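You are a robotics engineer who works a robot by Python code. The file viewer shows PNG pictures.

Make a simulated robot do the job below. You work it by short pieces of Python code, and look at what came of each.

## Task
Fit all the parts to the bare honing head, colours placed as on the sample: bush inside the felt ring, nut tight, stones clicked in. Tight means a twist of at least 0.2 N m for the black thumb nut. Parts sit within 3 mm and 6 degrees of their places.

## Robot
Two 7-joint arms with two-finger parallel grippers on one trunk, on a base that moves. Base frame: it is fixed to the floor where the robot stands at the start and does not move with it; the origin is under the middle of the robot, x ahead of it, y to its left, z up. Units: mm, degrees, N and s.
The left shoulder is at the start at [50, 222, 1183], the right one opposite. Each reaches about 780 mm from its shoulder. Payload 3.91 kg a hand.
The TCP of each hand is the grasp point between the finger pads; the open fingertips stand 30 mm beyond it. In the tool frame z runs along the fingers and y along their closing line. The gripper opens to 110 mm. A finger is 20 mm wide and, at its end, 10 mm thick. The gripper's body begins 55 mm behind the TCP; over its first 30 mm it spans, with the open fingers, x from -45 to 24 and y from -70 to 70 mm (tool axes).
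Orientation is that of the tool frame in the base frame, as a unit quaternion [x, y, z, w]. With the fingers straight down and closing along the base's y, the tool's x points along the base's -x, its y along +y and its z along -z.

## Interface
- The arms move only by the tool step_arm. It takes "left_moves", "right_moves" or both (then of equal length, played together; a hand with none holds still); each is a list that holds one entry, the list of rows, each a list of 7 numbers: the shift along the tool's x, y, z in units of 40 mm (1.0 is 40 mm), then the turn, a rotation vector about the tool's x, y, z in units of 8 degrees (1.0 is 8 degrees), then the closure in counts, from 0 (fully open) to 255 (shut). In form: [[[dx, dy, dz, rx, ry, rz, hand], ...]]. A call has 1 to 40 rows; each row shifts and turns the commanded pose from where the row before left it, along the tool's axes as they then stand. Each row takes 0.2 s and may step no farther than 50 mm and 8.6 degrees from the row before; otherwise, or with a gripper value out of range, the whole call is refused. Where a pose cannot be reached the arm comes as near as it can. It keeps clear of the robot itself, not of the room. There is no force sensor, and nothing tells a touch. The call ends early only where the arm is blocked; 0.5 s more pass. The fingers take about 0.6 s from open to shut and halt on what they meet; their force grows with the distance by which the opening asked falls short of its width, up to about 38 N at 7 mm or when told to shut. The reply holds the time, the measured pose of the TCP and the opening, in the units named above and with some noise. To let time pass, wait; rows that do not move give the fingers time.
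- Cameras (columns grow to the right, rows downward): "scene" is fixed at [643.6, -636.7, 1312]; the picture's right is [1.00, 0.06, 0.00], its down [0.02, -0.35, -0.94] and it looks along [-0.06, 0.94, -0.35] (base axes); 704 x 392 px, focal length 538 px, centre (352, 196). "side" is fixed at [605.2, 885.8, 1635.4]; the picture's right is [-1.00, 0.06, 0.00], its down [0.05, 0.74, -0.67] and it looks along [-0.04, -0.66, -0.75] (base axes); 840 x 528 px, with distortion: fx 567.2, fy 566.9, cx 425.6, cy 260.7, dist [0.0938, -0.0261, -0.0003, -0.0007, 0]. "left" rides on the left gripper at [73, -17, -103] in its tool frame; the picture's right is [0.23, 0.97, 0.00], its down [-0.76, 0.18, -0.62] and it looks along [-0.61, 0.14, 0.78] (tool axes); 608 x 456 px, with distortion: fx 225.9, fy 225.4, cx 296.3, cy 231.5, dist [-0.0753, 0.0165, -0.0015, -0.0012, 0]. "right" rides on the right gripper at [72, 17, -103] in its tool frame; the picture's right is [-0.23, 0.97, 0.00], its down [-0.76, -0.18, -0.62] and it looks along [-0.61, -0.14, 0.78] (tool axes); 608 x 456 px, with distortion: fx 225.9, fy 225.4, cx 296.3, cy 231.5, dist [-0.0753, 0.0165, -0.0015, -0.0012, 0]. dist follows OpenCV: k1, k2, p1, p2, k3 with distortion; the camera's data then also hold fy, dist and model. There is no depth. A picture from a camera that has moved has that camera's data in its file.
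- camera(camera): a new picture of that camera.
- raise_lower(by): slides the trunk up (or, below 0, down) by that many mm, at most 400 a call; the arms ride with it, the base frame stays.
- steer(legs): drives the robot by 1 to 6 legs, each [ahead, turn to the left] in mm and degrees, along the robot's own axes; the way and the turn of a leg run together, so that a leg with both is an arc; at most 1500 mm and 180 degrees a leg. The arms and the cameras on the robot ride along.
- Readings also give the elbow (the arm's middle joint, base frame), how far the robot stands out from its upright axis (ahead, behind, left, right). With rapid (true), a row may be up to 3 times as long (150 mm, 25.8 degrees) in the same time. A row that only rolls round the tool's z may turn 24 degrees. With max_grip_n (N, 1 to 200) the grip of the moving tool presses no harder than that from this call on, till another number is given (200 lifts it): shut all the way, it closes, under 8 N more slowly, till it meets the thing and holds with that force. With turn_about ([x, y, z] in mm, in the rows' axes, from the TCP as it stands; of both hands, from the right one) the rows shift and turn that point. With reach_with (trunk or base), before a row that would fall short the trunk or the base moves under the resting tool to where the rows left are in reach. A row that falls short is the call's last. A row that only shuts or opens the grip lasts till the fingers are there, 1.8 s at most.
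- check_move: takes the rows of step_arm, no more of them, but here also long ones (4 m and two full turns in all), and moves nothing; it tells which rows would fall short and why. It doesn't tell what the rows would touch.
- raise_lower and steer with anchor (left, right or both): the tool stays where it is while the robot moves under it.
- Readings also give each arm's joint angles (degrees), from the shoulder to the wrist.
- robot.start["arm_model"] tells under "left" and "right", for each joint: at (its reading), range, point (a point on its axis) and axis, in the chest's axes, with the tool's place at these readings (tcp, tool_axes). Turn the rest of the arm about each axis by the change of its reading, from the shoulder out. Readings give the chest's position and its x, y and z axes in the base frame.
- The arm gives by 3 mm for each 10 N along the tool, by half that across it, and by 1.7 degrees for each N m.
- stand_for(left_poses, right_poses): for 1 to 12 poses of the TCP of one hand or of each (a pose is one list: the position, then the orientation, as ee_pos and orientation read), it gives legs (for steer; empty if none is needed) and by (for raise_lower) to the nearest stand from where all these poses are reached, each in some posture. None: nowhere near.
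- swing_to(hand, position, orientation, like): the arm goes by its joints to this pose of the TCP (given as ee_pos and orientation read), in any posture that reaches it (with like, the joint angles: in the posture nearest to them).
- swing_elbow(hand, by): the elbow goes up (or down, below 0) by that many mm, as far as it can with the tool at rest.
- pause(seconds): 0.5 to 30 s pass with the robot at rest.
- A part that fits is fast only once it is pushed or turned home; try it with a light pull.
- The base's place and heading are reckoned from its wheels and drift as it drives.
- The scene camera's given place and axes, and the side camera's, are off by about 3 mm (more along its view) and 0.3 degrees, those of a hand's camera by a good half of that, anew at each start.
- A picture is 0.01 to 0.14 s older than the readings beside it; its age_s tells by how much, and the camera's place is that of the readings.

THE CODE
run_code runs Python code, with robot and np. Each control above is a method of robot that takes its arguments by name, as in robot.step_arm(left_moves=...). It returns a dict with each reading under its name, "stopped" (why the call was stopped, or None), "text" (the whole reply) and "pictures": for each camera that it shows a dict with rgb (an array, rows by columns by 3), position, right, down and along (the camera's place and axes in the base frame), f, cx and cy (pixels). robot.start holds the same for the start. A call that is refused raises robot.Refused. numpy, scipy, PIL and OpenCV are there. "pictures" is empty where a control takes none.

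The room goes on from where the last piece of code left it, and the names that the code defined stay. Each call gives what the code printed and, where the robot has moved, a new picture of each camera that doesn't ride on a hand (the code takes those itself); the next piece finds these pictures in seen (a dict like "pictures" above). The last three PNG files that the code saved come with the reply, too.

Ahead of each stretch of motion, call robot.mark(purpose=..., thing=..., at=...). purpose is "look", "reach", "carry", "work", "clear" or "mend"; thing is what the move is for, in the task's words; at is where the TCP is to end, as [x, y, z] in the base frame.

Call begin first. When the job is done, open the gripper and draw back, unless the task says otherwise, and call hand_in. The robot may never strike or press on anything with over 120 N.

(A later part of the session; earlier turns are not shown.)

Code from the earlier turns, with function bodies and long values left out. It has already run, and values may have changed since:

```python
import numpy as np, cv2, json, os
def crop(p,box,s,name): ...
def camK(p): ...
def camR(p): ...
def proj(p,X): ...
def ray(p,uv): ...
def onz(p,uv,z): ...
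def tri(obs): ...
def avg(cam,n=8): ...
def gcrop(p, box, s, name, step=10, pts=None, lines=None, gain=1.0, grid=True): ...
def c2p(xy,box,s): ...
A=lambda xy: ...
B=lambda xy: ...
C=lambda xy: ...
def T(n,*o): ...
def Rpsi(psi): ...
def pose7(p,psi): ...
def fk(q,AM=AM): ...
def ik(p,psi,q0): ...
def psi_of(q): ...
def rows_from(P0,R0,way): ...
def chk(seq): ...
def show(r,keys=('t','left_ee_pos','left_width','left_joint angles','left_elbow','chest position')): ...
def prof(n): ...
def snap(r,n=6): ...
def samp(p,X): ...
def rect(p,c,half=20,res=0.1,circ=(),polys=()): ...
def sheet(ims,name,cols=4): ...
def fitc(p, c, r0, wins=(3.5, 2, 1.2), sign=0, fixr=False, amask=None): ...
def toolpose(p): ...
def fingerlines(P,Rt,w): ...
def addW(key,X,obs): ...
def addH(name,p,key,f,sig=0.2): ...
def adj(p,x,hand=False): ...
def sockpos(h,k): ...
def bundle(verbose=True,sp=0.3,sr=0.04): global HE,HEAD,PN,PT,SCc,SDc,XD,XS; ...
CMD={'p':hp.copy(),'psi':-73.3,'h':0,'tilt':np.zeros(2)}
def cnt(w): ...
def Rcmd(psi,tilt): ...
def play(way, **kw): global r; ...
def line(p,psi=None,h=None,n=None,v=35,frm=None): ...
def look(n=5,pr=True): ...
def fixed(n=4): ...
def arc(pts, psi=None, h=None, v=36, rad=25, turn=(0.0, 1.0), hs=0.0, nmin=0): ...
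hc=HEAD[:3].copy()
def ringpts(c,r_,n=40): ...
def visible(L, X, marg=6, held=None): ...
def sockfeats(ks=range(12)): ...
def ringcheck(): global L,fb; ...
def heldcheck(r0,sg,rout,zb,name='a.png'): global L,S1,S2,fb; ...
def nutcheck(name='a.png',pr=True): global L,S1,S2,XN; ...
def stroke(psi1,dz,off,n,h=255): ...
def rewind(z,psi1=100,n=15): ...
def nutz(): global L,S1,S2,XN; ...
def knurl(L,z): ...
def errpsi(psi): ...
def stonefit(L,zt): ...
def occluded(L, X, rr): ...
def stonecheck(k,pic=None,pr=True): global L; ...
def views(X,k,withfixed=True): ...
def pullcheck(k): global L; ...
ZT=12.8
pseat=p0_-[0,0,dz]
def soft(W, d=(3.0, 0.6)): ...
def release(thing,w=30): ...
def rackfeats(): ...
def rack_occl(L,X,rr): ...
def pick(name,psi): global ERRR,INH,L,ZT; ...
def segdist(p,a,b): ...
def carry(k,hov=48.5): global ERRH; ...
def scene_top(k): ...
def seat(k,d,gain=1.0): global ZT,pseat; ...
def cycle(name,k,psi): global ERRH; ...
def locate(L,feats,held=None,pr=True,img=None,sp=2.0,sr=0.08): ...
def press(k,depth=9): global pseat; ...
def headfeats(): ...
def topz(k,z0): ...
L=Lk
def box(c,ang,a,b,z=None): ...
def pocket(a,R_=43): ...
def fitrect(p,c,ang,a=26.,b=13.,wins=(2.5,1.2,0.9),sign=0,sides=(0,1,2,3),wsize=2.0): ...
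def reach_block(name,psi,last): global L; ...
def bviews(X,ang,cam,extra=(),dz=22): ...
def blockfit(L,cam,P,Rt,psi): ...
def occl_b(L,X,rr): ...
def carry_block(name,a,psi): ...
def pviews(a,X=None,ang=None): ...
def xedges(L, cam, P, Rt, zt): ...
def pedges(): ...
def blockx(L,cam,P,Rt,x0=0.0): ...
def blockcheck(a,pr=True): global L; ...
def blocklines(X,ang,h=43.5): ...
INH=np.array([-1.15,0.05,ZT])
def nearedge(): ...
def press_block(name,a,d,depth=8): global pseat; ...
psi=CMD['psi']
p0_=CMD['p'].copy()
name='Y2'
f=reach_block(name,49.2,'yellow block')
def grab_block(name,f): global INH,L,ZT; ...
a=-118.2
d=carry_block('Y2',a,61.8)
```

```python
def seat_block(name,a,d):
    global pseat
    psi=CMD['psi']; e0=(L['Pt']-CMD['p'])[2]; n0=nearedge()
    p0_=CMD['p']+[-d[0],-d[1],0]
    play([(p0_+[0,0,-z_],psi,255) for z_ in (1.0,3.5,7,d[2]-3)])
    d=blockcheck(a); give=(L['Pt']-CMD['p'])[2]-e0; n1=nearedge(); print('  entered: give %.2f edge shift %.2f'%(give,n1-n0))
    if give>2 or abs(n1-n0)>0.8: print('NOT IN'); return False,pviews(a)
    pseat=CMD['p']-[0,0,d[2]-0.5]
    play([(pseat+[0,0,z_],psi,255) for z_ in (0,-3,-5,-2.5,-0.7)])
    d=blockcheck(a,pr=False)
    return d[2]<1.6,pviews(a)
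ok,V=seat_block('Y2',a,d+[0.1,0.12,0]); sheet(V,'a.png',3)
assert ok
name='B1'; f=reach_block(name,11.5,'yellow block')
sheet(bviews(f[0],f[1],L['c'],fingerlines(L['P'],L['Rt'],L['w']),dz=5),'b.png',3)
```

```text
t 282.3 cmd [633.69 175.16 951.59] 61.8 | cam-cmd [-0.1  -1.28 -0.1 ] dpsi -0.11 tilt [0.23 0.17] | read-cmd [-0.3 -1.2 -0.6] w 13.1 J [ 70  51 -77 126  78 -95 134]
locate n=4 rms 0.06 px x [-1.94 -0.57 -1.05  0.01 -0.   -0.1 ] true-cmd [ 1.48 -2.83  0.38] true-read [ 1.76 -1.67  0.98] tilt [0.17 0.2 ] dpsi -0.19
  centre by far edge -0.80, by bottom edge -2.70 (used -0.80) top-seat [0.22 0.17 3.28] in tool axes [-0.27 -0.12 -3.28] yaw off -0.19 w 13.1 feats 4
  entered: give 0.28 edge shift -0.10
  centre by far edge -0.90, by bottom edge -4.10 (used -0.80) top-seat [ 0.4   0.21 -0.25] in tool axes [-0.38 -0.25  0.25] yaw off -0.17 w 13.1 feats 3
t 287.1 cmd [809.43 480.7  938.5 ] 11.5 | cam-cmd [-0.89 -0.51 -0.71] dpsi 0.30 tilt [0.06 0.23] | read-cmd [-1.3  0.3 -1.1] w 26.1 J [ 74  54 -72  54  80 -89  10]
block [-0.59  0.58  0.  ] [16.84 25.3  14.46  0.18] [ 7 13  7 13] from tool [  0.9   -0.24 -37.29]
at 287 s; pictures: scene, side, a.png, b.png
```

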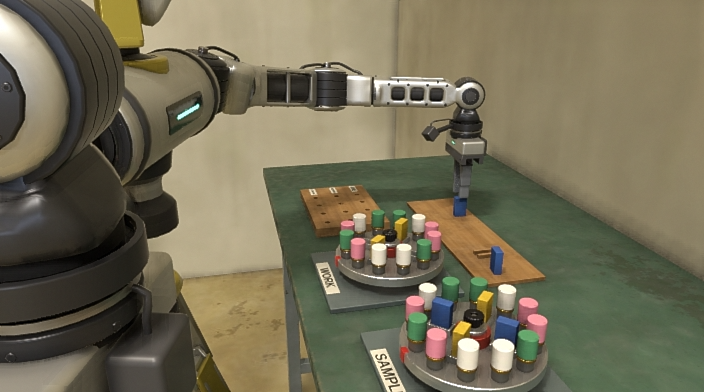

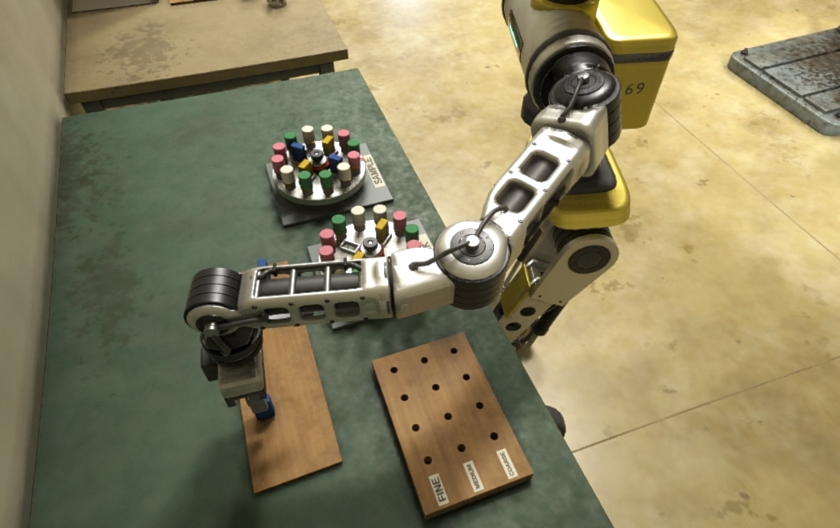

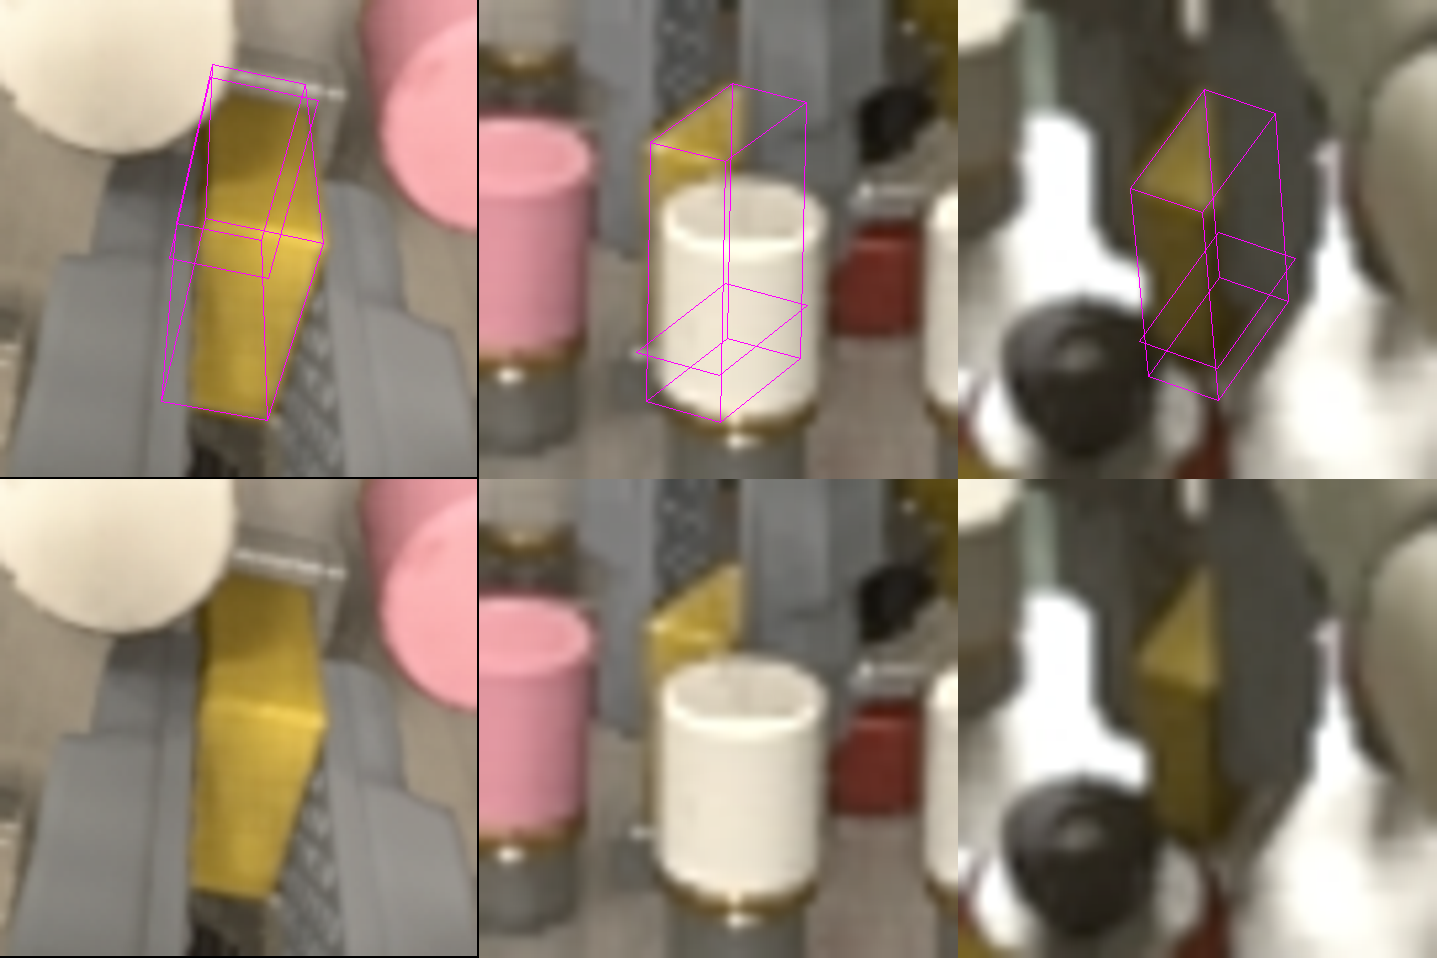

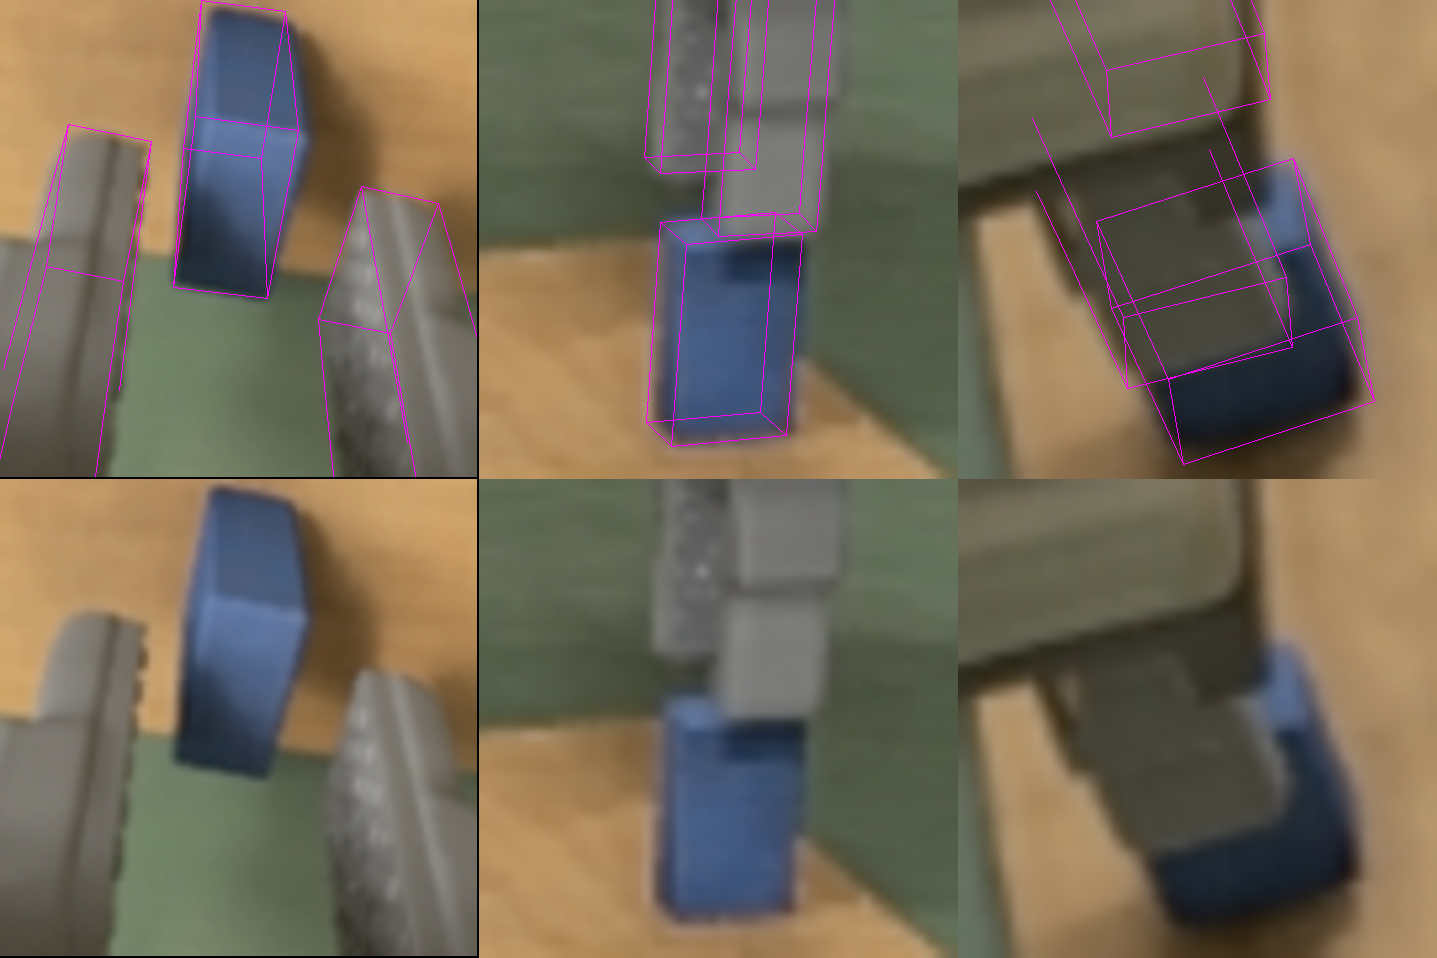

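```python
L=look(n=4)
X=f[0]+Rpsi(11.5).apply([0,0.4,0])
print(X,L['P'],L['psi'])
```

```text
t 287.1 cmd [809.43 480.7  938.5 ] 11.5 | cam-cmd [-0.89 -0.51 -0.71] dpsi 0.30 tilt [0.06 0.23] | read-cmd [-1.3  0.3 -1.1] w 26.1 J [ 74  54 -72  54  80 -89  10]
[809.37083821 480.3480779  900.50328135] [808.54679525 480.19281387 937.79218376] 11.802435866331484
at 287 s; pictures: none, as the robot has not moved
```

```python
ims=[rect(L['c'],X,25,0.1,polys=[box(X,11.5,26,13)[:4]]),rect(L['c'],X,25,0.1),gcrop(L,(240,100,360,220),4.1,None,gain=1.3,grid=False)]
sheet(ims,'a.png',3)
```

```text
at 287 s; pictures: a.png
```

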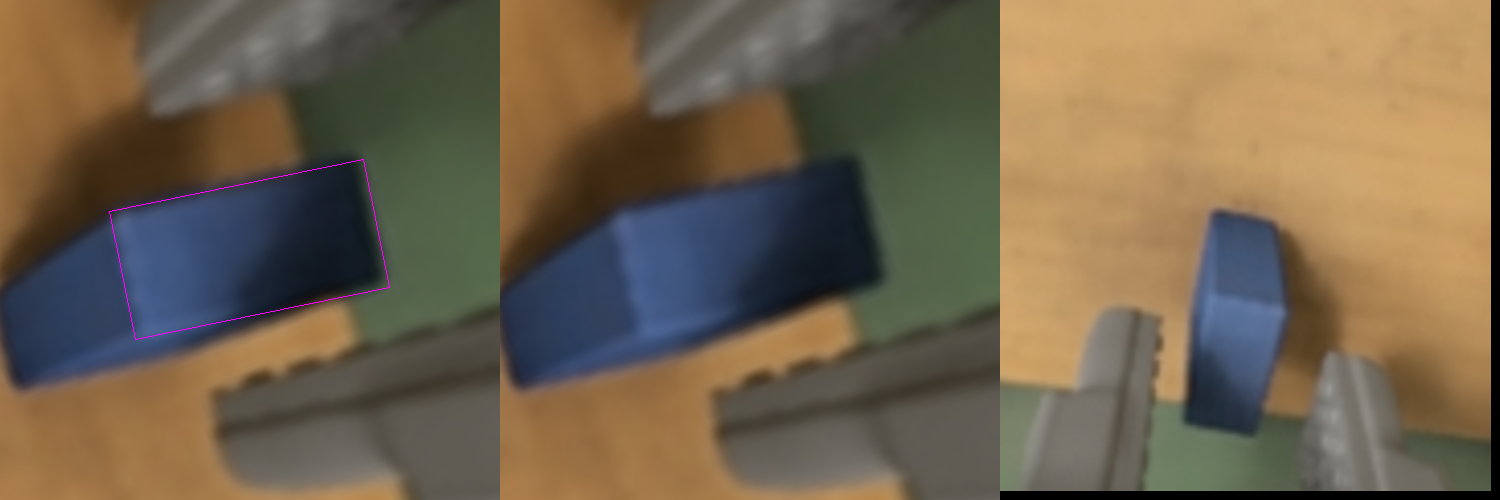

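```python
f=(X,L['psi'])+tuple(f[2:])
grab_block('B1',f)
ERRH=np.array([1.6,-1.3,0.3])
a=151.8; d=carry_block('B1',a,-28.2)
print('near',nearedge())
sheet(pviews(a),'a.png',3)
```

```text
t 288.6 cmd [810.26 480.85 911.51] 11.5 | cam-cmd [-0.53 -1.43  0.05] dpsi 0.31 tilt [-0.01  0.13] | read-cmd [-0.2  0.  -1.9] w 12.8 J [ 73  53 -76  52  82 -85  10]
  gripped w 12.8 near 11.90 far -12.80 bottom 10.70
t 291.8 cmd [616.11 232.39 962.4 ] -28.2 | cam-cmd [-0.74 -2.74 -1.4 ] dpsi -0.08 tilt [-0.06  0.05] | read-cmd [-0.  -1.3 -1.8] w 12.7 J [ 72  65 -77 131  82 -92  37]
locate n=5 rms 0.20 px x [ 0.84  1.7   0.27  0.06 -0.08  0.01] true-cmd [ 1.07 -2.19 -0.47] true-read [ 1.08 -0.89  1.33] tilt [0.01 0.09] dpsi -0.02
  centre by far edge -0.80, by bottom edge -2.20 (used -0.60) top-seat [ 0.   -1.16 13.23] in tool axes [ -0.54  -1.   -13.23] yaw off -0.02 w 12.7 feats 5
near 12.599999999999953
at 292 s; pictures: scene, side, a.png
```

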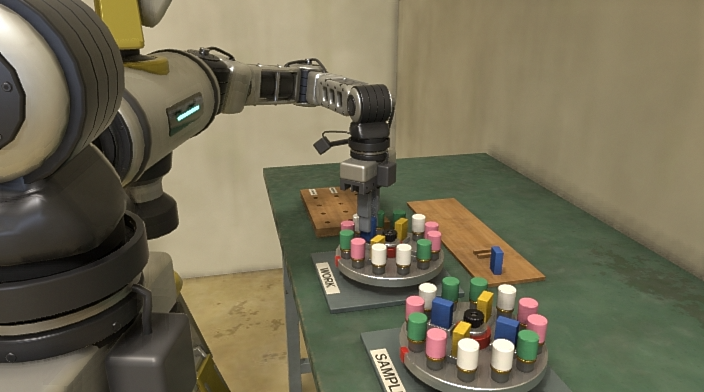

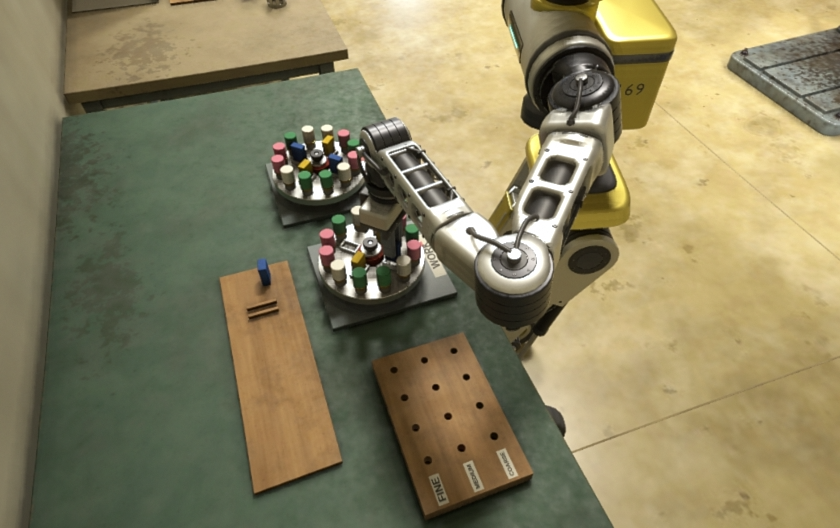

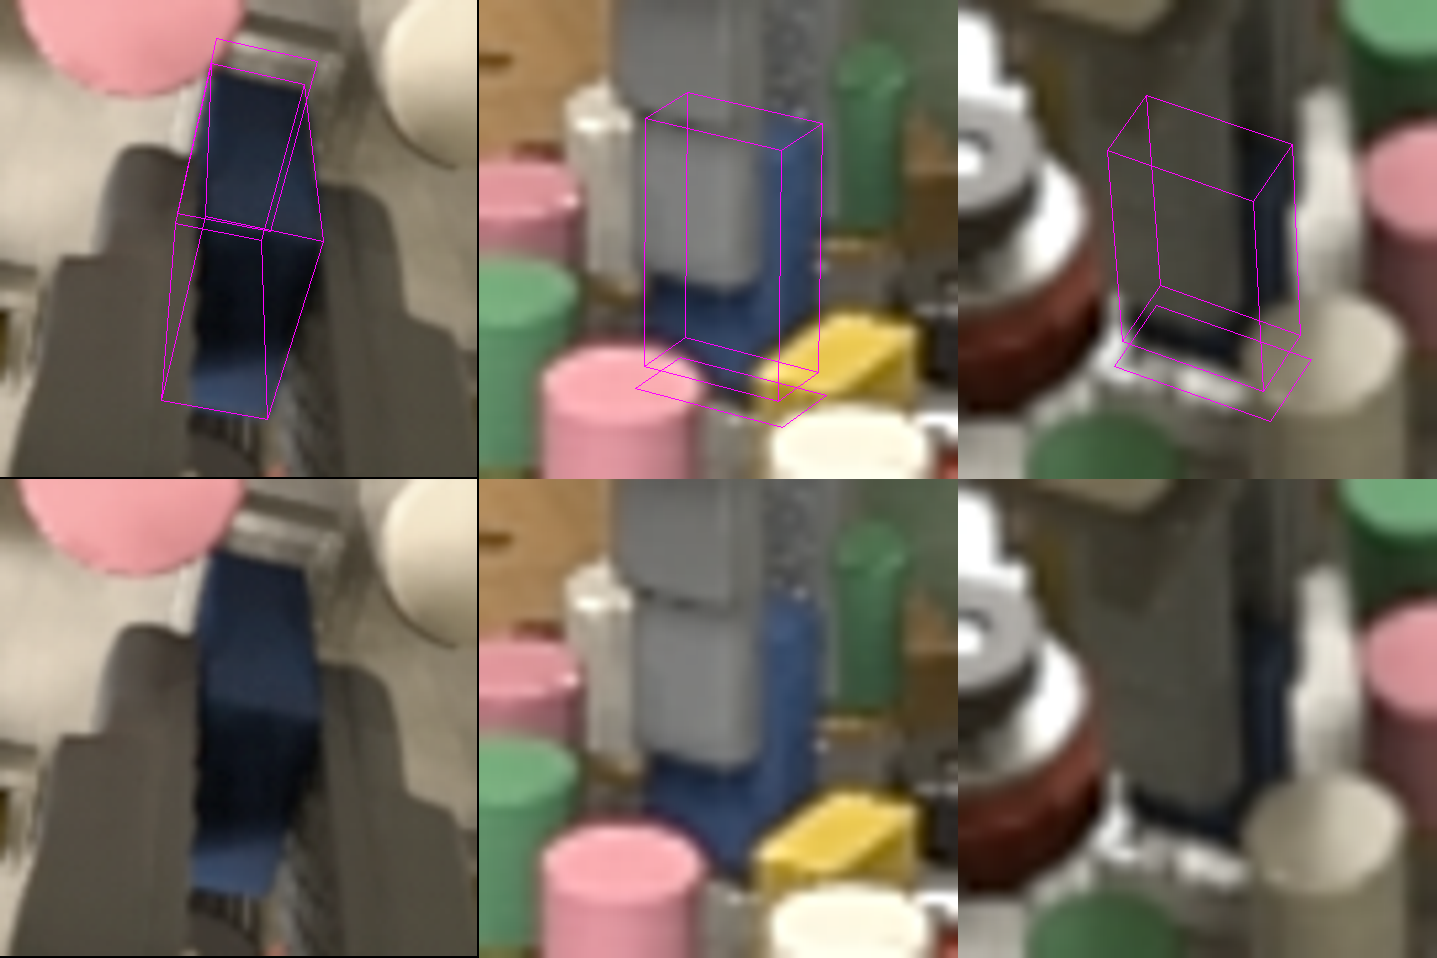

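```python
c=np.r_[pocket(a),903.3]
S1,S2=fixed(3)
a2=-28.2; c2=np.r_[pocket(a2),903.3]
ims=[rect(L['cc'],c,25,0.1,polys=[box(c,a,27.6,14.4)[:4]]),rect(L['cc'],c,25,0.1),rect(S2,c,25,0.1,polys=[box(c,a,27.6,14.4)[:4]]),rect(S2,c2,25,0.1,polys=[box(c2,a2,27.6,14.4)[:4]])]
sheet(ims,'a.png',2)
print([ (o[0] if isinstance(o,(tuple,list)) else o) for o in L['obs']][:8])
```

```text
[('T', 0), ('T', 1), ('T', 8), ('T', 9), ('T', 10)]
at 292 s; pictures: a.png
```

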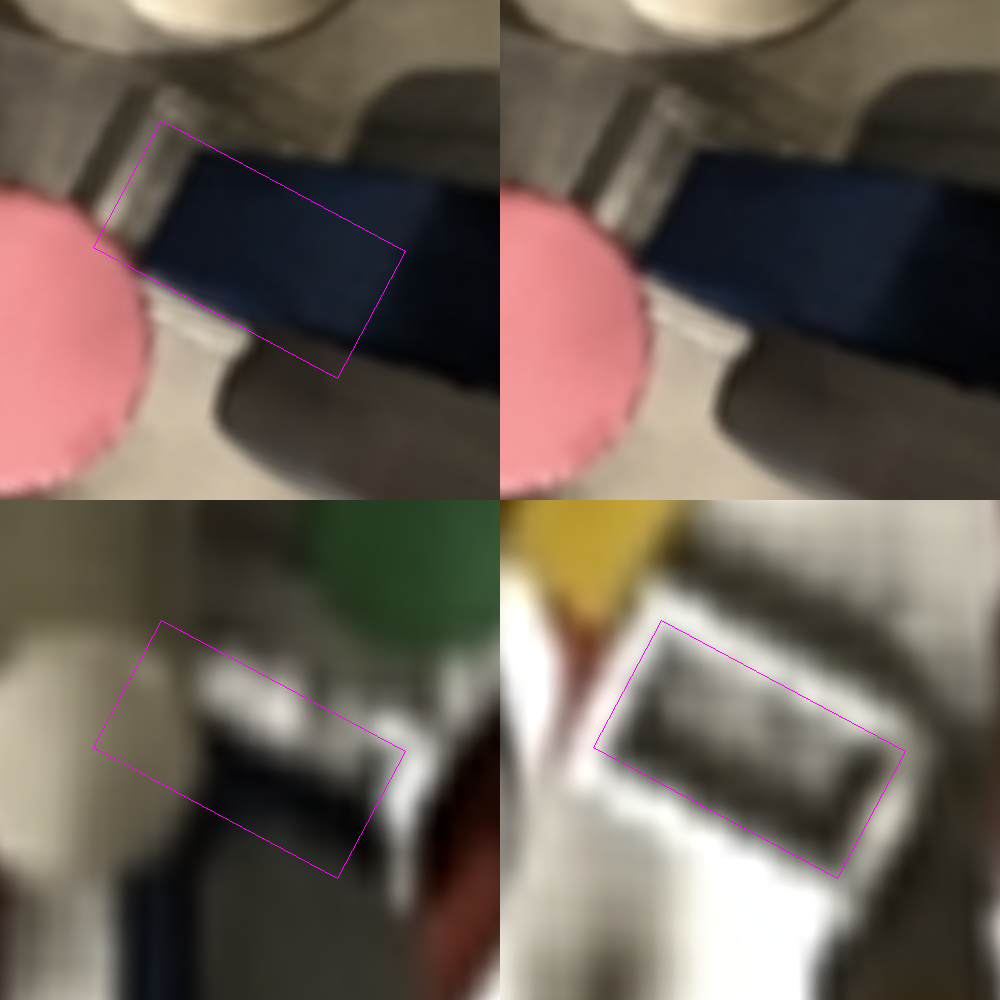

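```python
ok,V=seat_block('B1',a,d); print(ok); sheet(V,'a.png',3)
```

```text
t 293.0 cmd [616.11 233.55 952.17] -28.2 | cam-cmd [-0.47 -2.18 -1.99] dpsi -0.01 tilt [-0.15  0.08] | read-cmd [ 0.4 -1.9 -1.4] w 12.7 J [ 71  65 -78 131  80 -91  36]
locate n=3 rms 0.07 px x [ 0.65  1.77 -0.36  0.02  0.   -0.06] true-cmd [ 0.85 -1.86 -0.59] true-read [0.46 0.09 0.79] tilt [-0.12  0.11] dpsi -0.06
  centre by far edge -1.00, by bottom edge -4.20 (used -0.60) top-seat [-0.24  0.34  2.89] in tool axes [ 0.38  0.18 -2.88] yaw off -0.06 w 12.7 feats 3
  entered: give -0.11 edge shift -0.20
  centre by far edge -0.50, by bottom edge -4.90 (used -0.60) top-seat [-0.36  0.68  0.92] in tool axes [ 0.64  0.43 -0.91] yaw off -0.03 w 12.7 feats 2
True
at 294 s; pictures: scene, side, a.png
```

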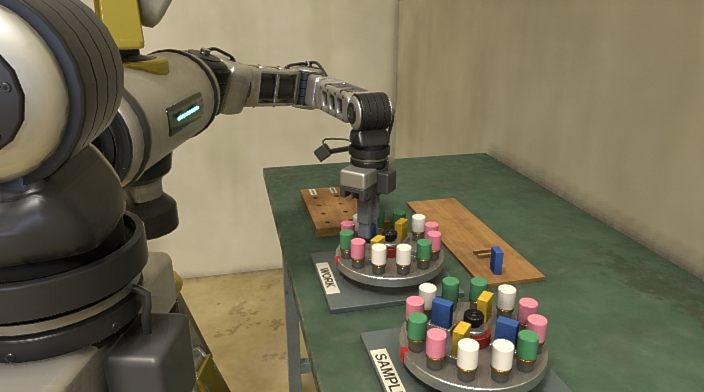

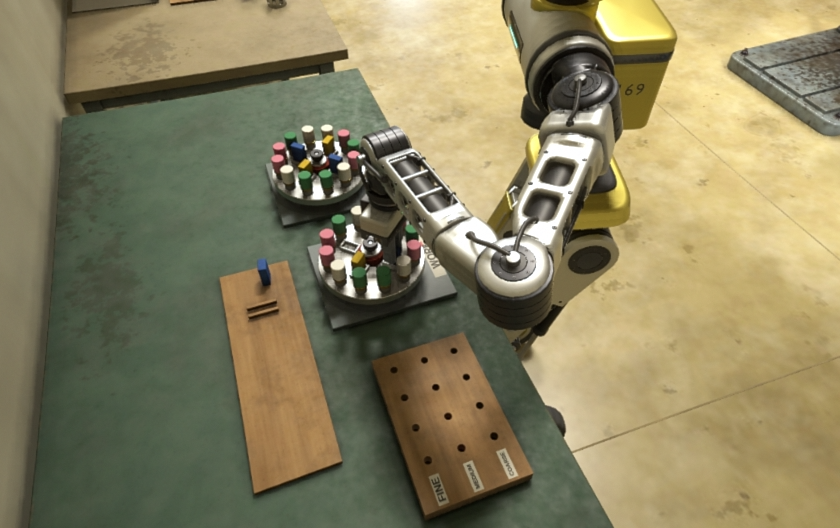

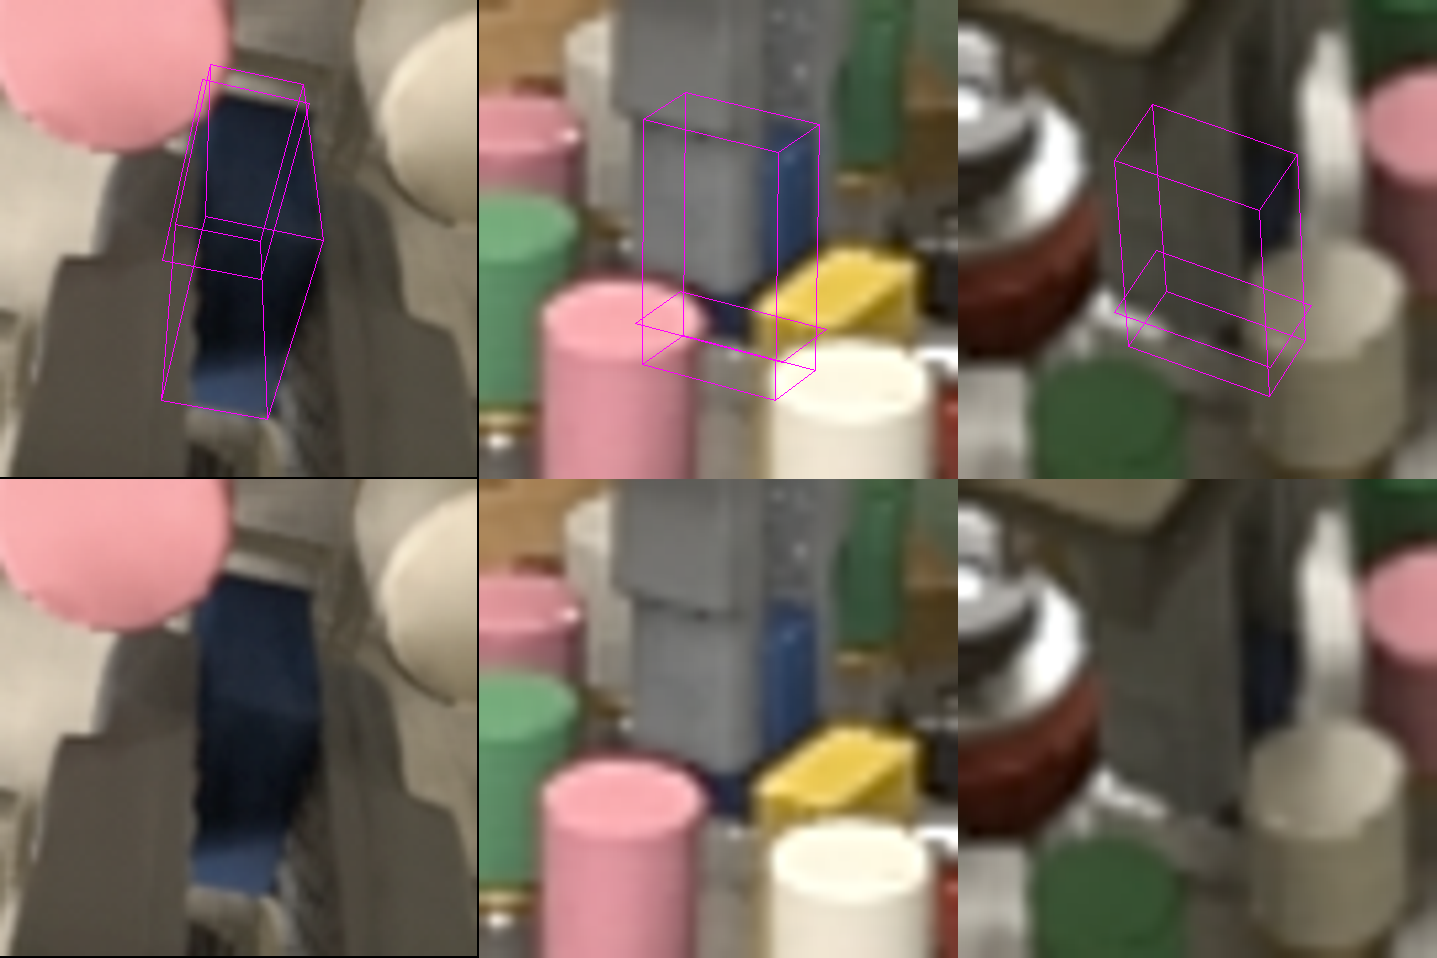

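```python
f=reach_block('B2',-81.8,'blue block')
X=f[0]
ims=[rect(L['c'],X,25,0.1,polys=[box(X,f[1],f[2],f[3])[:4]]),rect(L['c'],X,25,0.1,polys=[box(X,-81.8,26,13)[:4]]),gcrop(L,(240,100,360,220),4.1,None,gain=1.3,grid=False)]
sheet(ims,'a.png',3)
```

```text
t 298.2 cmd [841.34 222.42 938.5 ] -81.8 | cam-cmd [-0.6  -0.54 -0.43] dpsi 0.19 tilt [ 0.13 -0.  ] | read-cmd [-1.2 -0.6 -2.5] w 25.6 J [ 77  33 -78  69  78 -90 -47]
block [-1.86  0.14  0.  ] [-79.94  24.36  15.14   0.2 ] [ 7 13  7 13] from tool [ -0.14   0.07 -37.57]
at 298 s; pictures: scene, side, a.png
```

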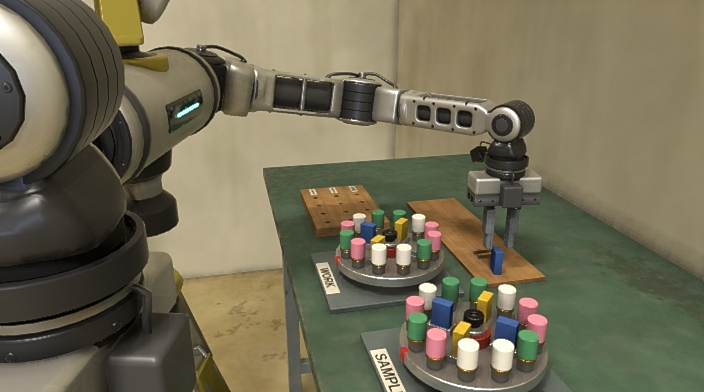

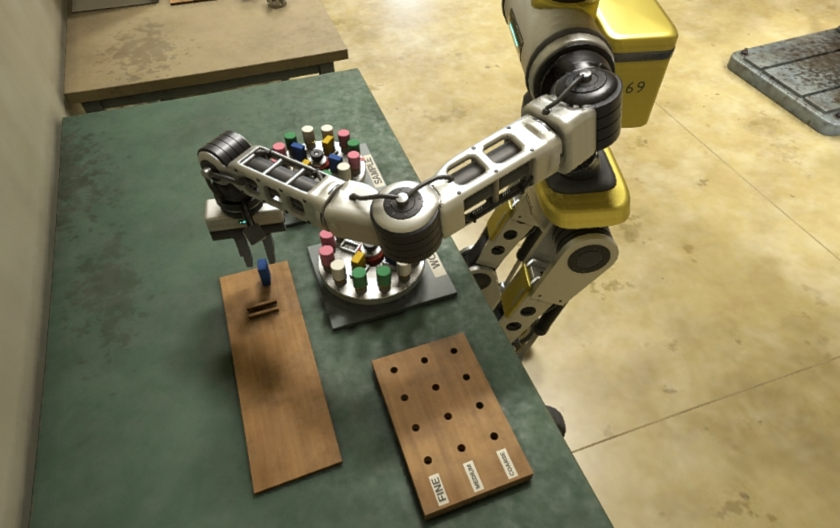

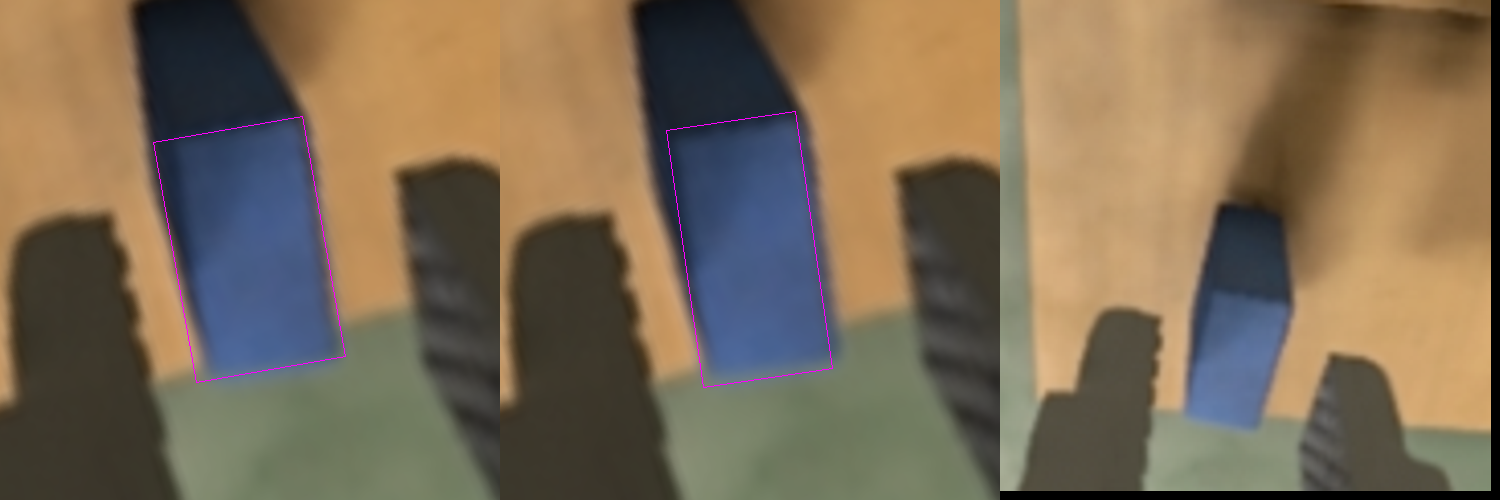

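```python
f=(X+[0.8,-0.25,0],L['psi'])+tuple(f[2:])
grab_block('B2',f)
ERRH=np.array([1.0,-1.9,-0.3])
a=-28.2; d=carry_block('B2',a,-28.2)
print('near',nearedge())
sheet(pviews(a),'a.png',3)
```

```text
t 299.6 cmd [842.   222.24 911.24] -81.8 | cam-cmd [-1.08 -1.39 -1.68] dpsi 0.25 tilt [ 0.02 -0.04] | read-cmd [-0.9  0.2 -2. ] w 13.0 J [ 75  32 -81  67  78 -86 -48]
  gripped w 13.0 near 10.90 far -12.50 bottom 12.10
t 302.9 cmd [691.62 192.83 963.  ] -28.2 | cam-cmd [-0.62 -2.43 -1.29] dpsi 0.04 tilt [-0.07  0.  ] | read-cmd [ 0.3 -2.1  0.2] w 13.0 J [ 74  50 -77 113  81 -95  34]
locate n=7 rms 0.25 px x [ 1.11  1.45 -0.81  0.01 -0.02 -0.02] true-cmd [ 0.31 -1.48  0.27] true-read [0.03 0.65 0.07] tilt [-0.05  0.02] dpsi 0.03
  centre by far edge -0.10, by bottom edge -1.60 (used -1.60) top-seat [-0.17  0.14 14.57] in tool axes [  0.23   0.04 -14.57] yaw off 0.03 w 13.0 feats 7
near 12.999999999999952
at 303 s; pictures: scene, side, a.png
```

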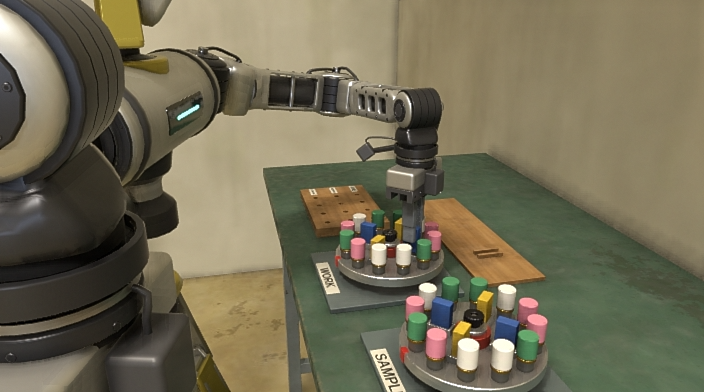

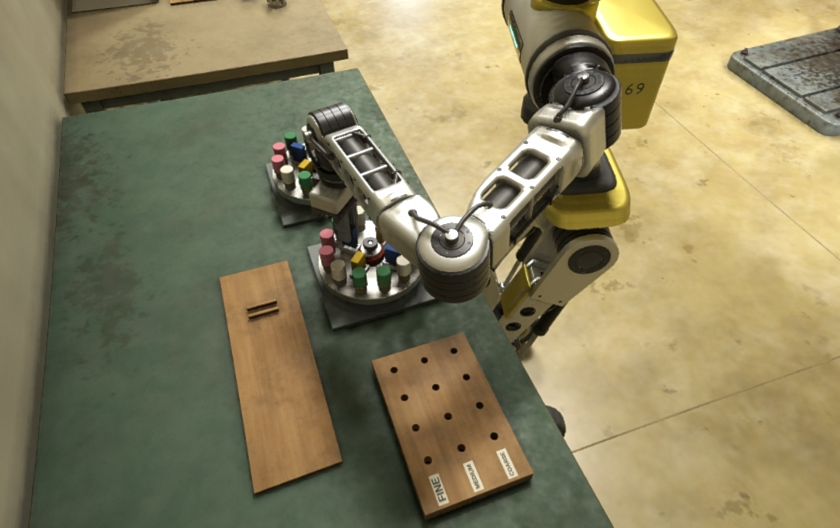

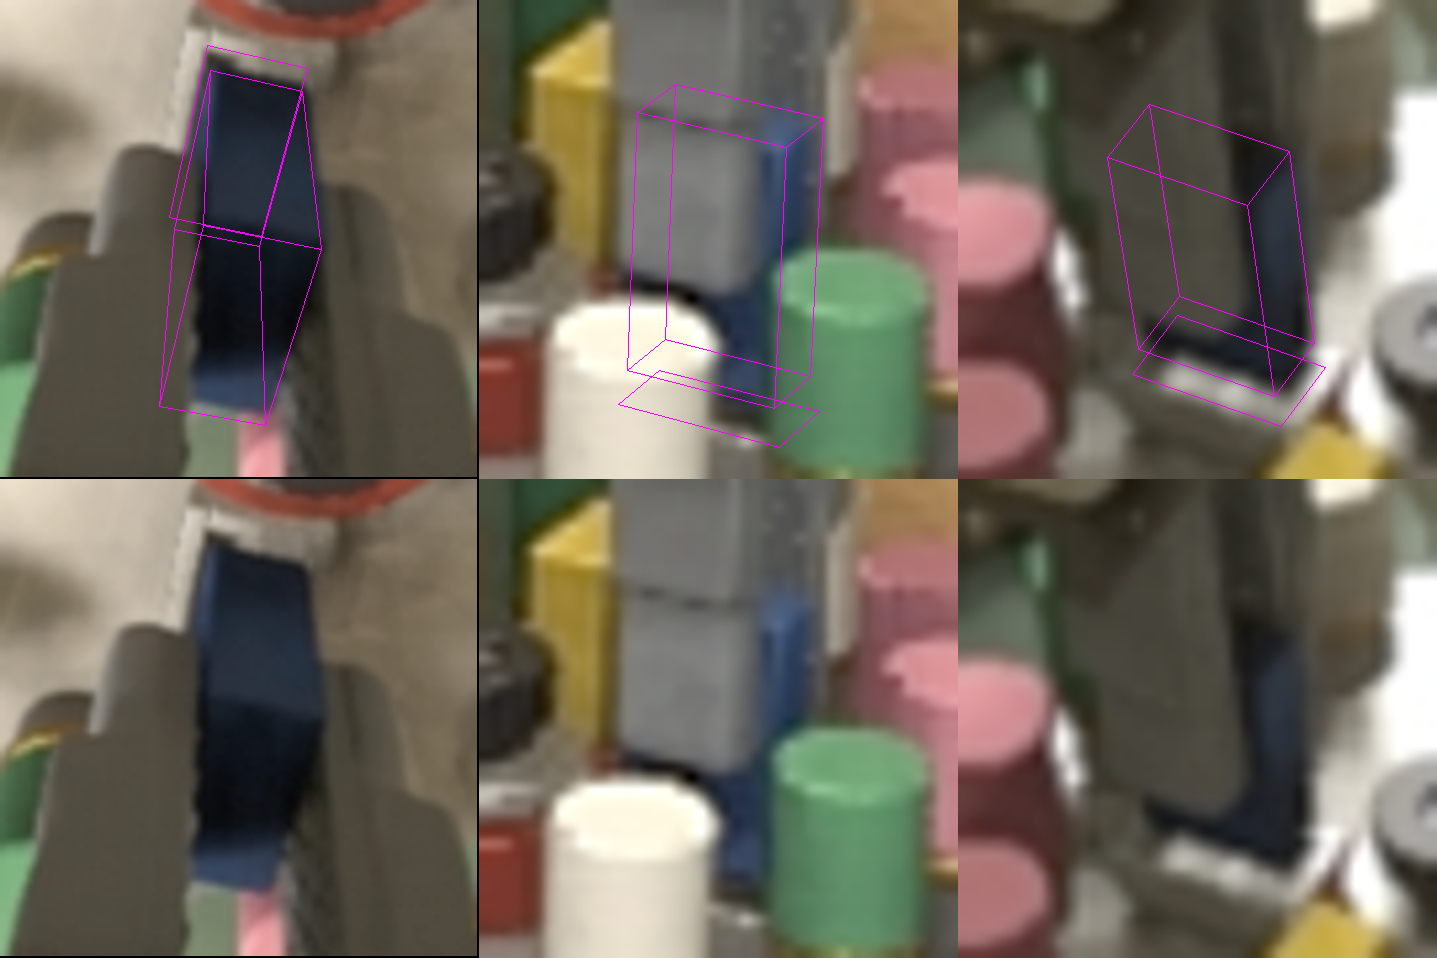

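```python
INH[0]=-0.1
d=blockcheck(a)
ok,V=seat_block('B2',a,d); print(ok); sheet(V,'a.png',3)
```

```text
t 302.9 cmd [691.62 192.83 963.  ] -28.2 | cam-cmd [-0.62 -2.43 -1.29] dpsi 0.04 tilt [-0.07  0.  ] | read-cmd [ 0.3 -2.1  0.2] w 13.0 J [ 74  50 -77 113  81 -95  34]
locate n=7 rms 0.26 px x [ 1.09  1.47 -0.81  0.01 -0.02 -0.02] true-cmd [ 0.32 -1.49  0.27] true-read [0.04 0.63 0.07] tilt [-0.05  0.03] dpsi 0.03
  centre by far edge -0.10, by bottom edge -1.60 (used -0.10) top-seat [-1.49  0.84 14.57] in tool axes [  1.72   0.04 -14.57] yaw off 0.03 w 13.0 feats 7
t 304.1 cmd [693.11 191.99 951.43] -28.2 | cam-cmd [-0.19 -1.9  -1.82] dpsi -0.02 tilt [-0.16 -0.03] | read-cmd [ 0.1 -0.7 -2. ] w 13.0 J [ 73  49 -78 112  80 -94  33]
locate n=6 rms 0.12 px x [ 0.82  1.35 -0.51  0.01 -0.05 -0.02] true-cmd [ 0.78 -1.2  -0.58] true-read [ 0.69 -0.51  1.46] tilt [-0.14  0.02] dpsi 0.00
  centre by far edge -0.10, by bottom edge -2.90 (used -0.10) top-seat [0.45 0.3  2.16] in tool axes [-0.25  0.47 -2.16] yaw off 0.00 w 13.0 feats 6
  entered: give -0.84 edge shift -0.10
  centre by far edge -0.10, by bottom edge -3.70 (used -0.10) top-seat [0.47 0.26 0.02] in tool axes [-0.29  0.45 -0.02] yaw off -0.02 w 13.0 feats 6
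True
at 305 s; pictures: scene, side, a.png
```

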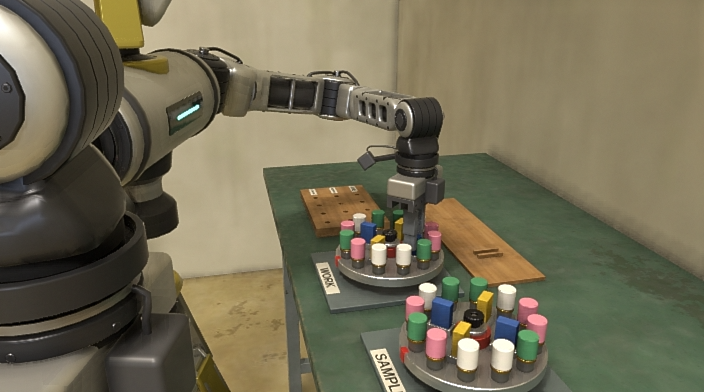

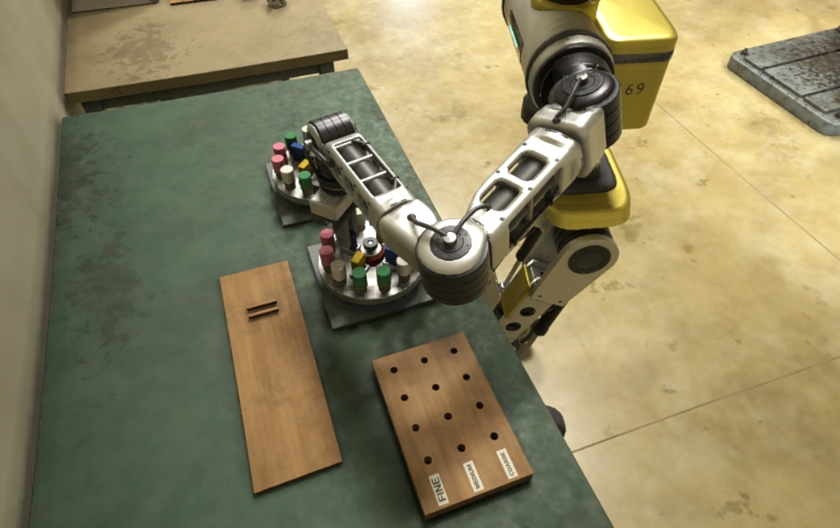

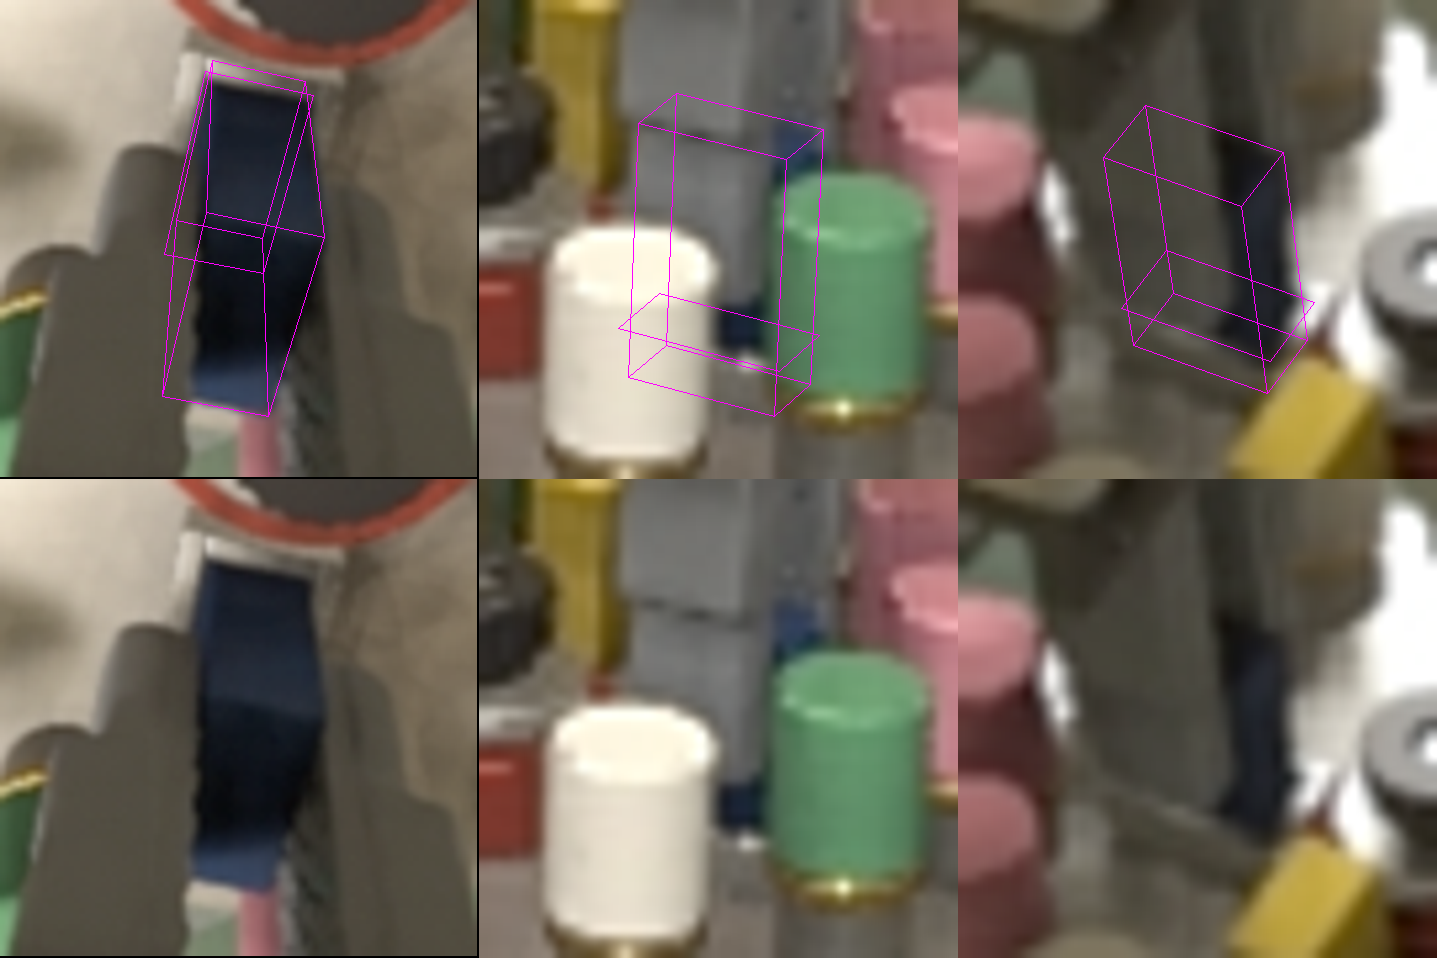

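```python
park=np.array([520,420,1090.])
W=arc([[*CMD['p'][:2],1040],park],psi=0,h=0,rad=35,turn=(0.35,1),hs=0.35)
print(np.round([[*w[0],w[1],w[2]] for w in W],1))
rows=rows_from(CMD['p'],Rcmd(CMD['psi'],CMD['tilt']),[(p,Rcmd(s,CMD['tilt']),h) for p,s,h in W])
ck=robot.check_move(left_moves=[rows]); print(ck['text'][:500])
```

```text
[[ 693.1  192.   970.   -28.2  255. ]
 [ 693.1  192.   998.4  -28.2  255. ]
 [ 686.3  200.9 1029.3  -28.2  255. ]
 [ 665.9  227.9 1046.6  -28.2  255. ]
 [ 641.7  259.7 1054.8  -24.2    0. ]
 [ 616.9  292.4 1062.   -19.2    0. ]
 [ 592.6  324.4 1069.   -14.4    0. ]
 [ 569.8  354.4 1075.6   -9.9    0. ]
 [ 549.4  381.3 1081.5   -5.8    0. ]
 [ 532.5  403.6 1086.4   -2.5    0. ]
 [ 520.   420.  1090.     0.     0. ]]
every row is in reach
at 305 s; pictures: scene, side
```

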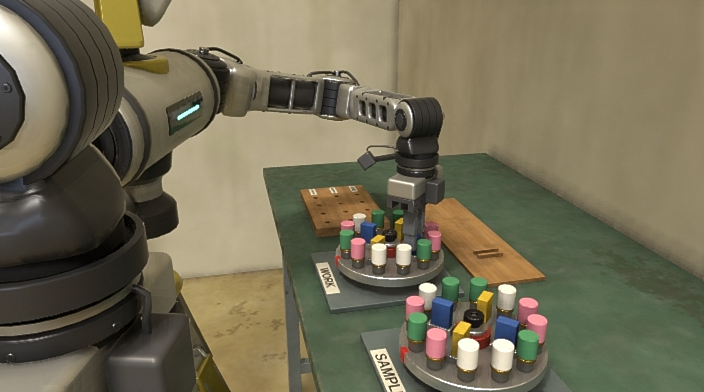

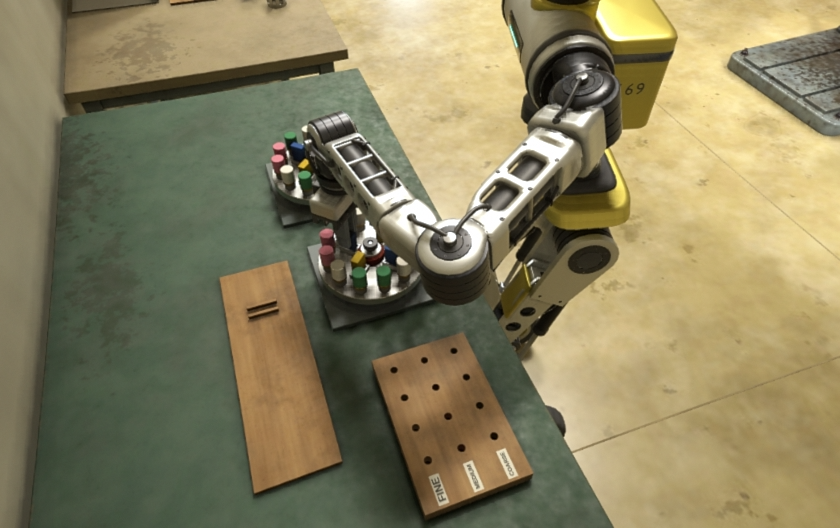

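```python
release('blue block',w=20)
robot.mark(purpose='clear',thing='honing head',at=park.tolist())
W=arc([[*CMD['p'][:2],1040],park],psi=0,h=0,rad=35,turn=(0.35,1),hs=0.35)
play(W)
L=look(n=4)
S1,S2=fixed(5)
u=proj(S1,hc)[0].astype(int); v=proj(S2,hc)[0].astype(int)
print(u,v)
sheet([gcrop(S1,(325,195,460,300),6,None,gain=1.2,grid=False),gcrop(S1,(390,265,560,392),4.76,None,gain=1.2,grid=False)],'a.png',2)
sheet([gcrop(S2,(305,195,440,315),6,None,gain=1.2,grid=False),gcrop(S2,(258,112,380,220),6.6,None,gain=1.2,grid=False)],'b.png',2)
```

```text
t 308.5 cmd [ 520.  420. 1090.] 0.0 | cam-cmd [-1.21 -0.61 -1.28] dpsi -0.12 tilt [-0.19 -0.15] | read-cmd [-0.1 -0.8 -1.7] w 109.7 J [  84  109  -64  130  106 -105   23]
[389 244] [370 251]
at 309 s; pictures: scene, side, a.png, b.png
```

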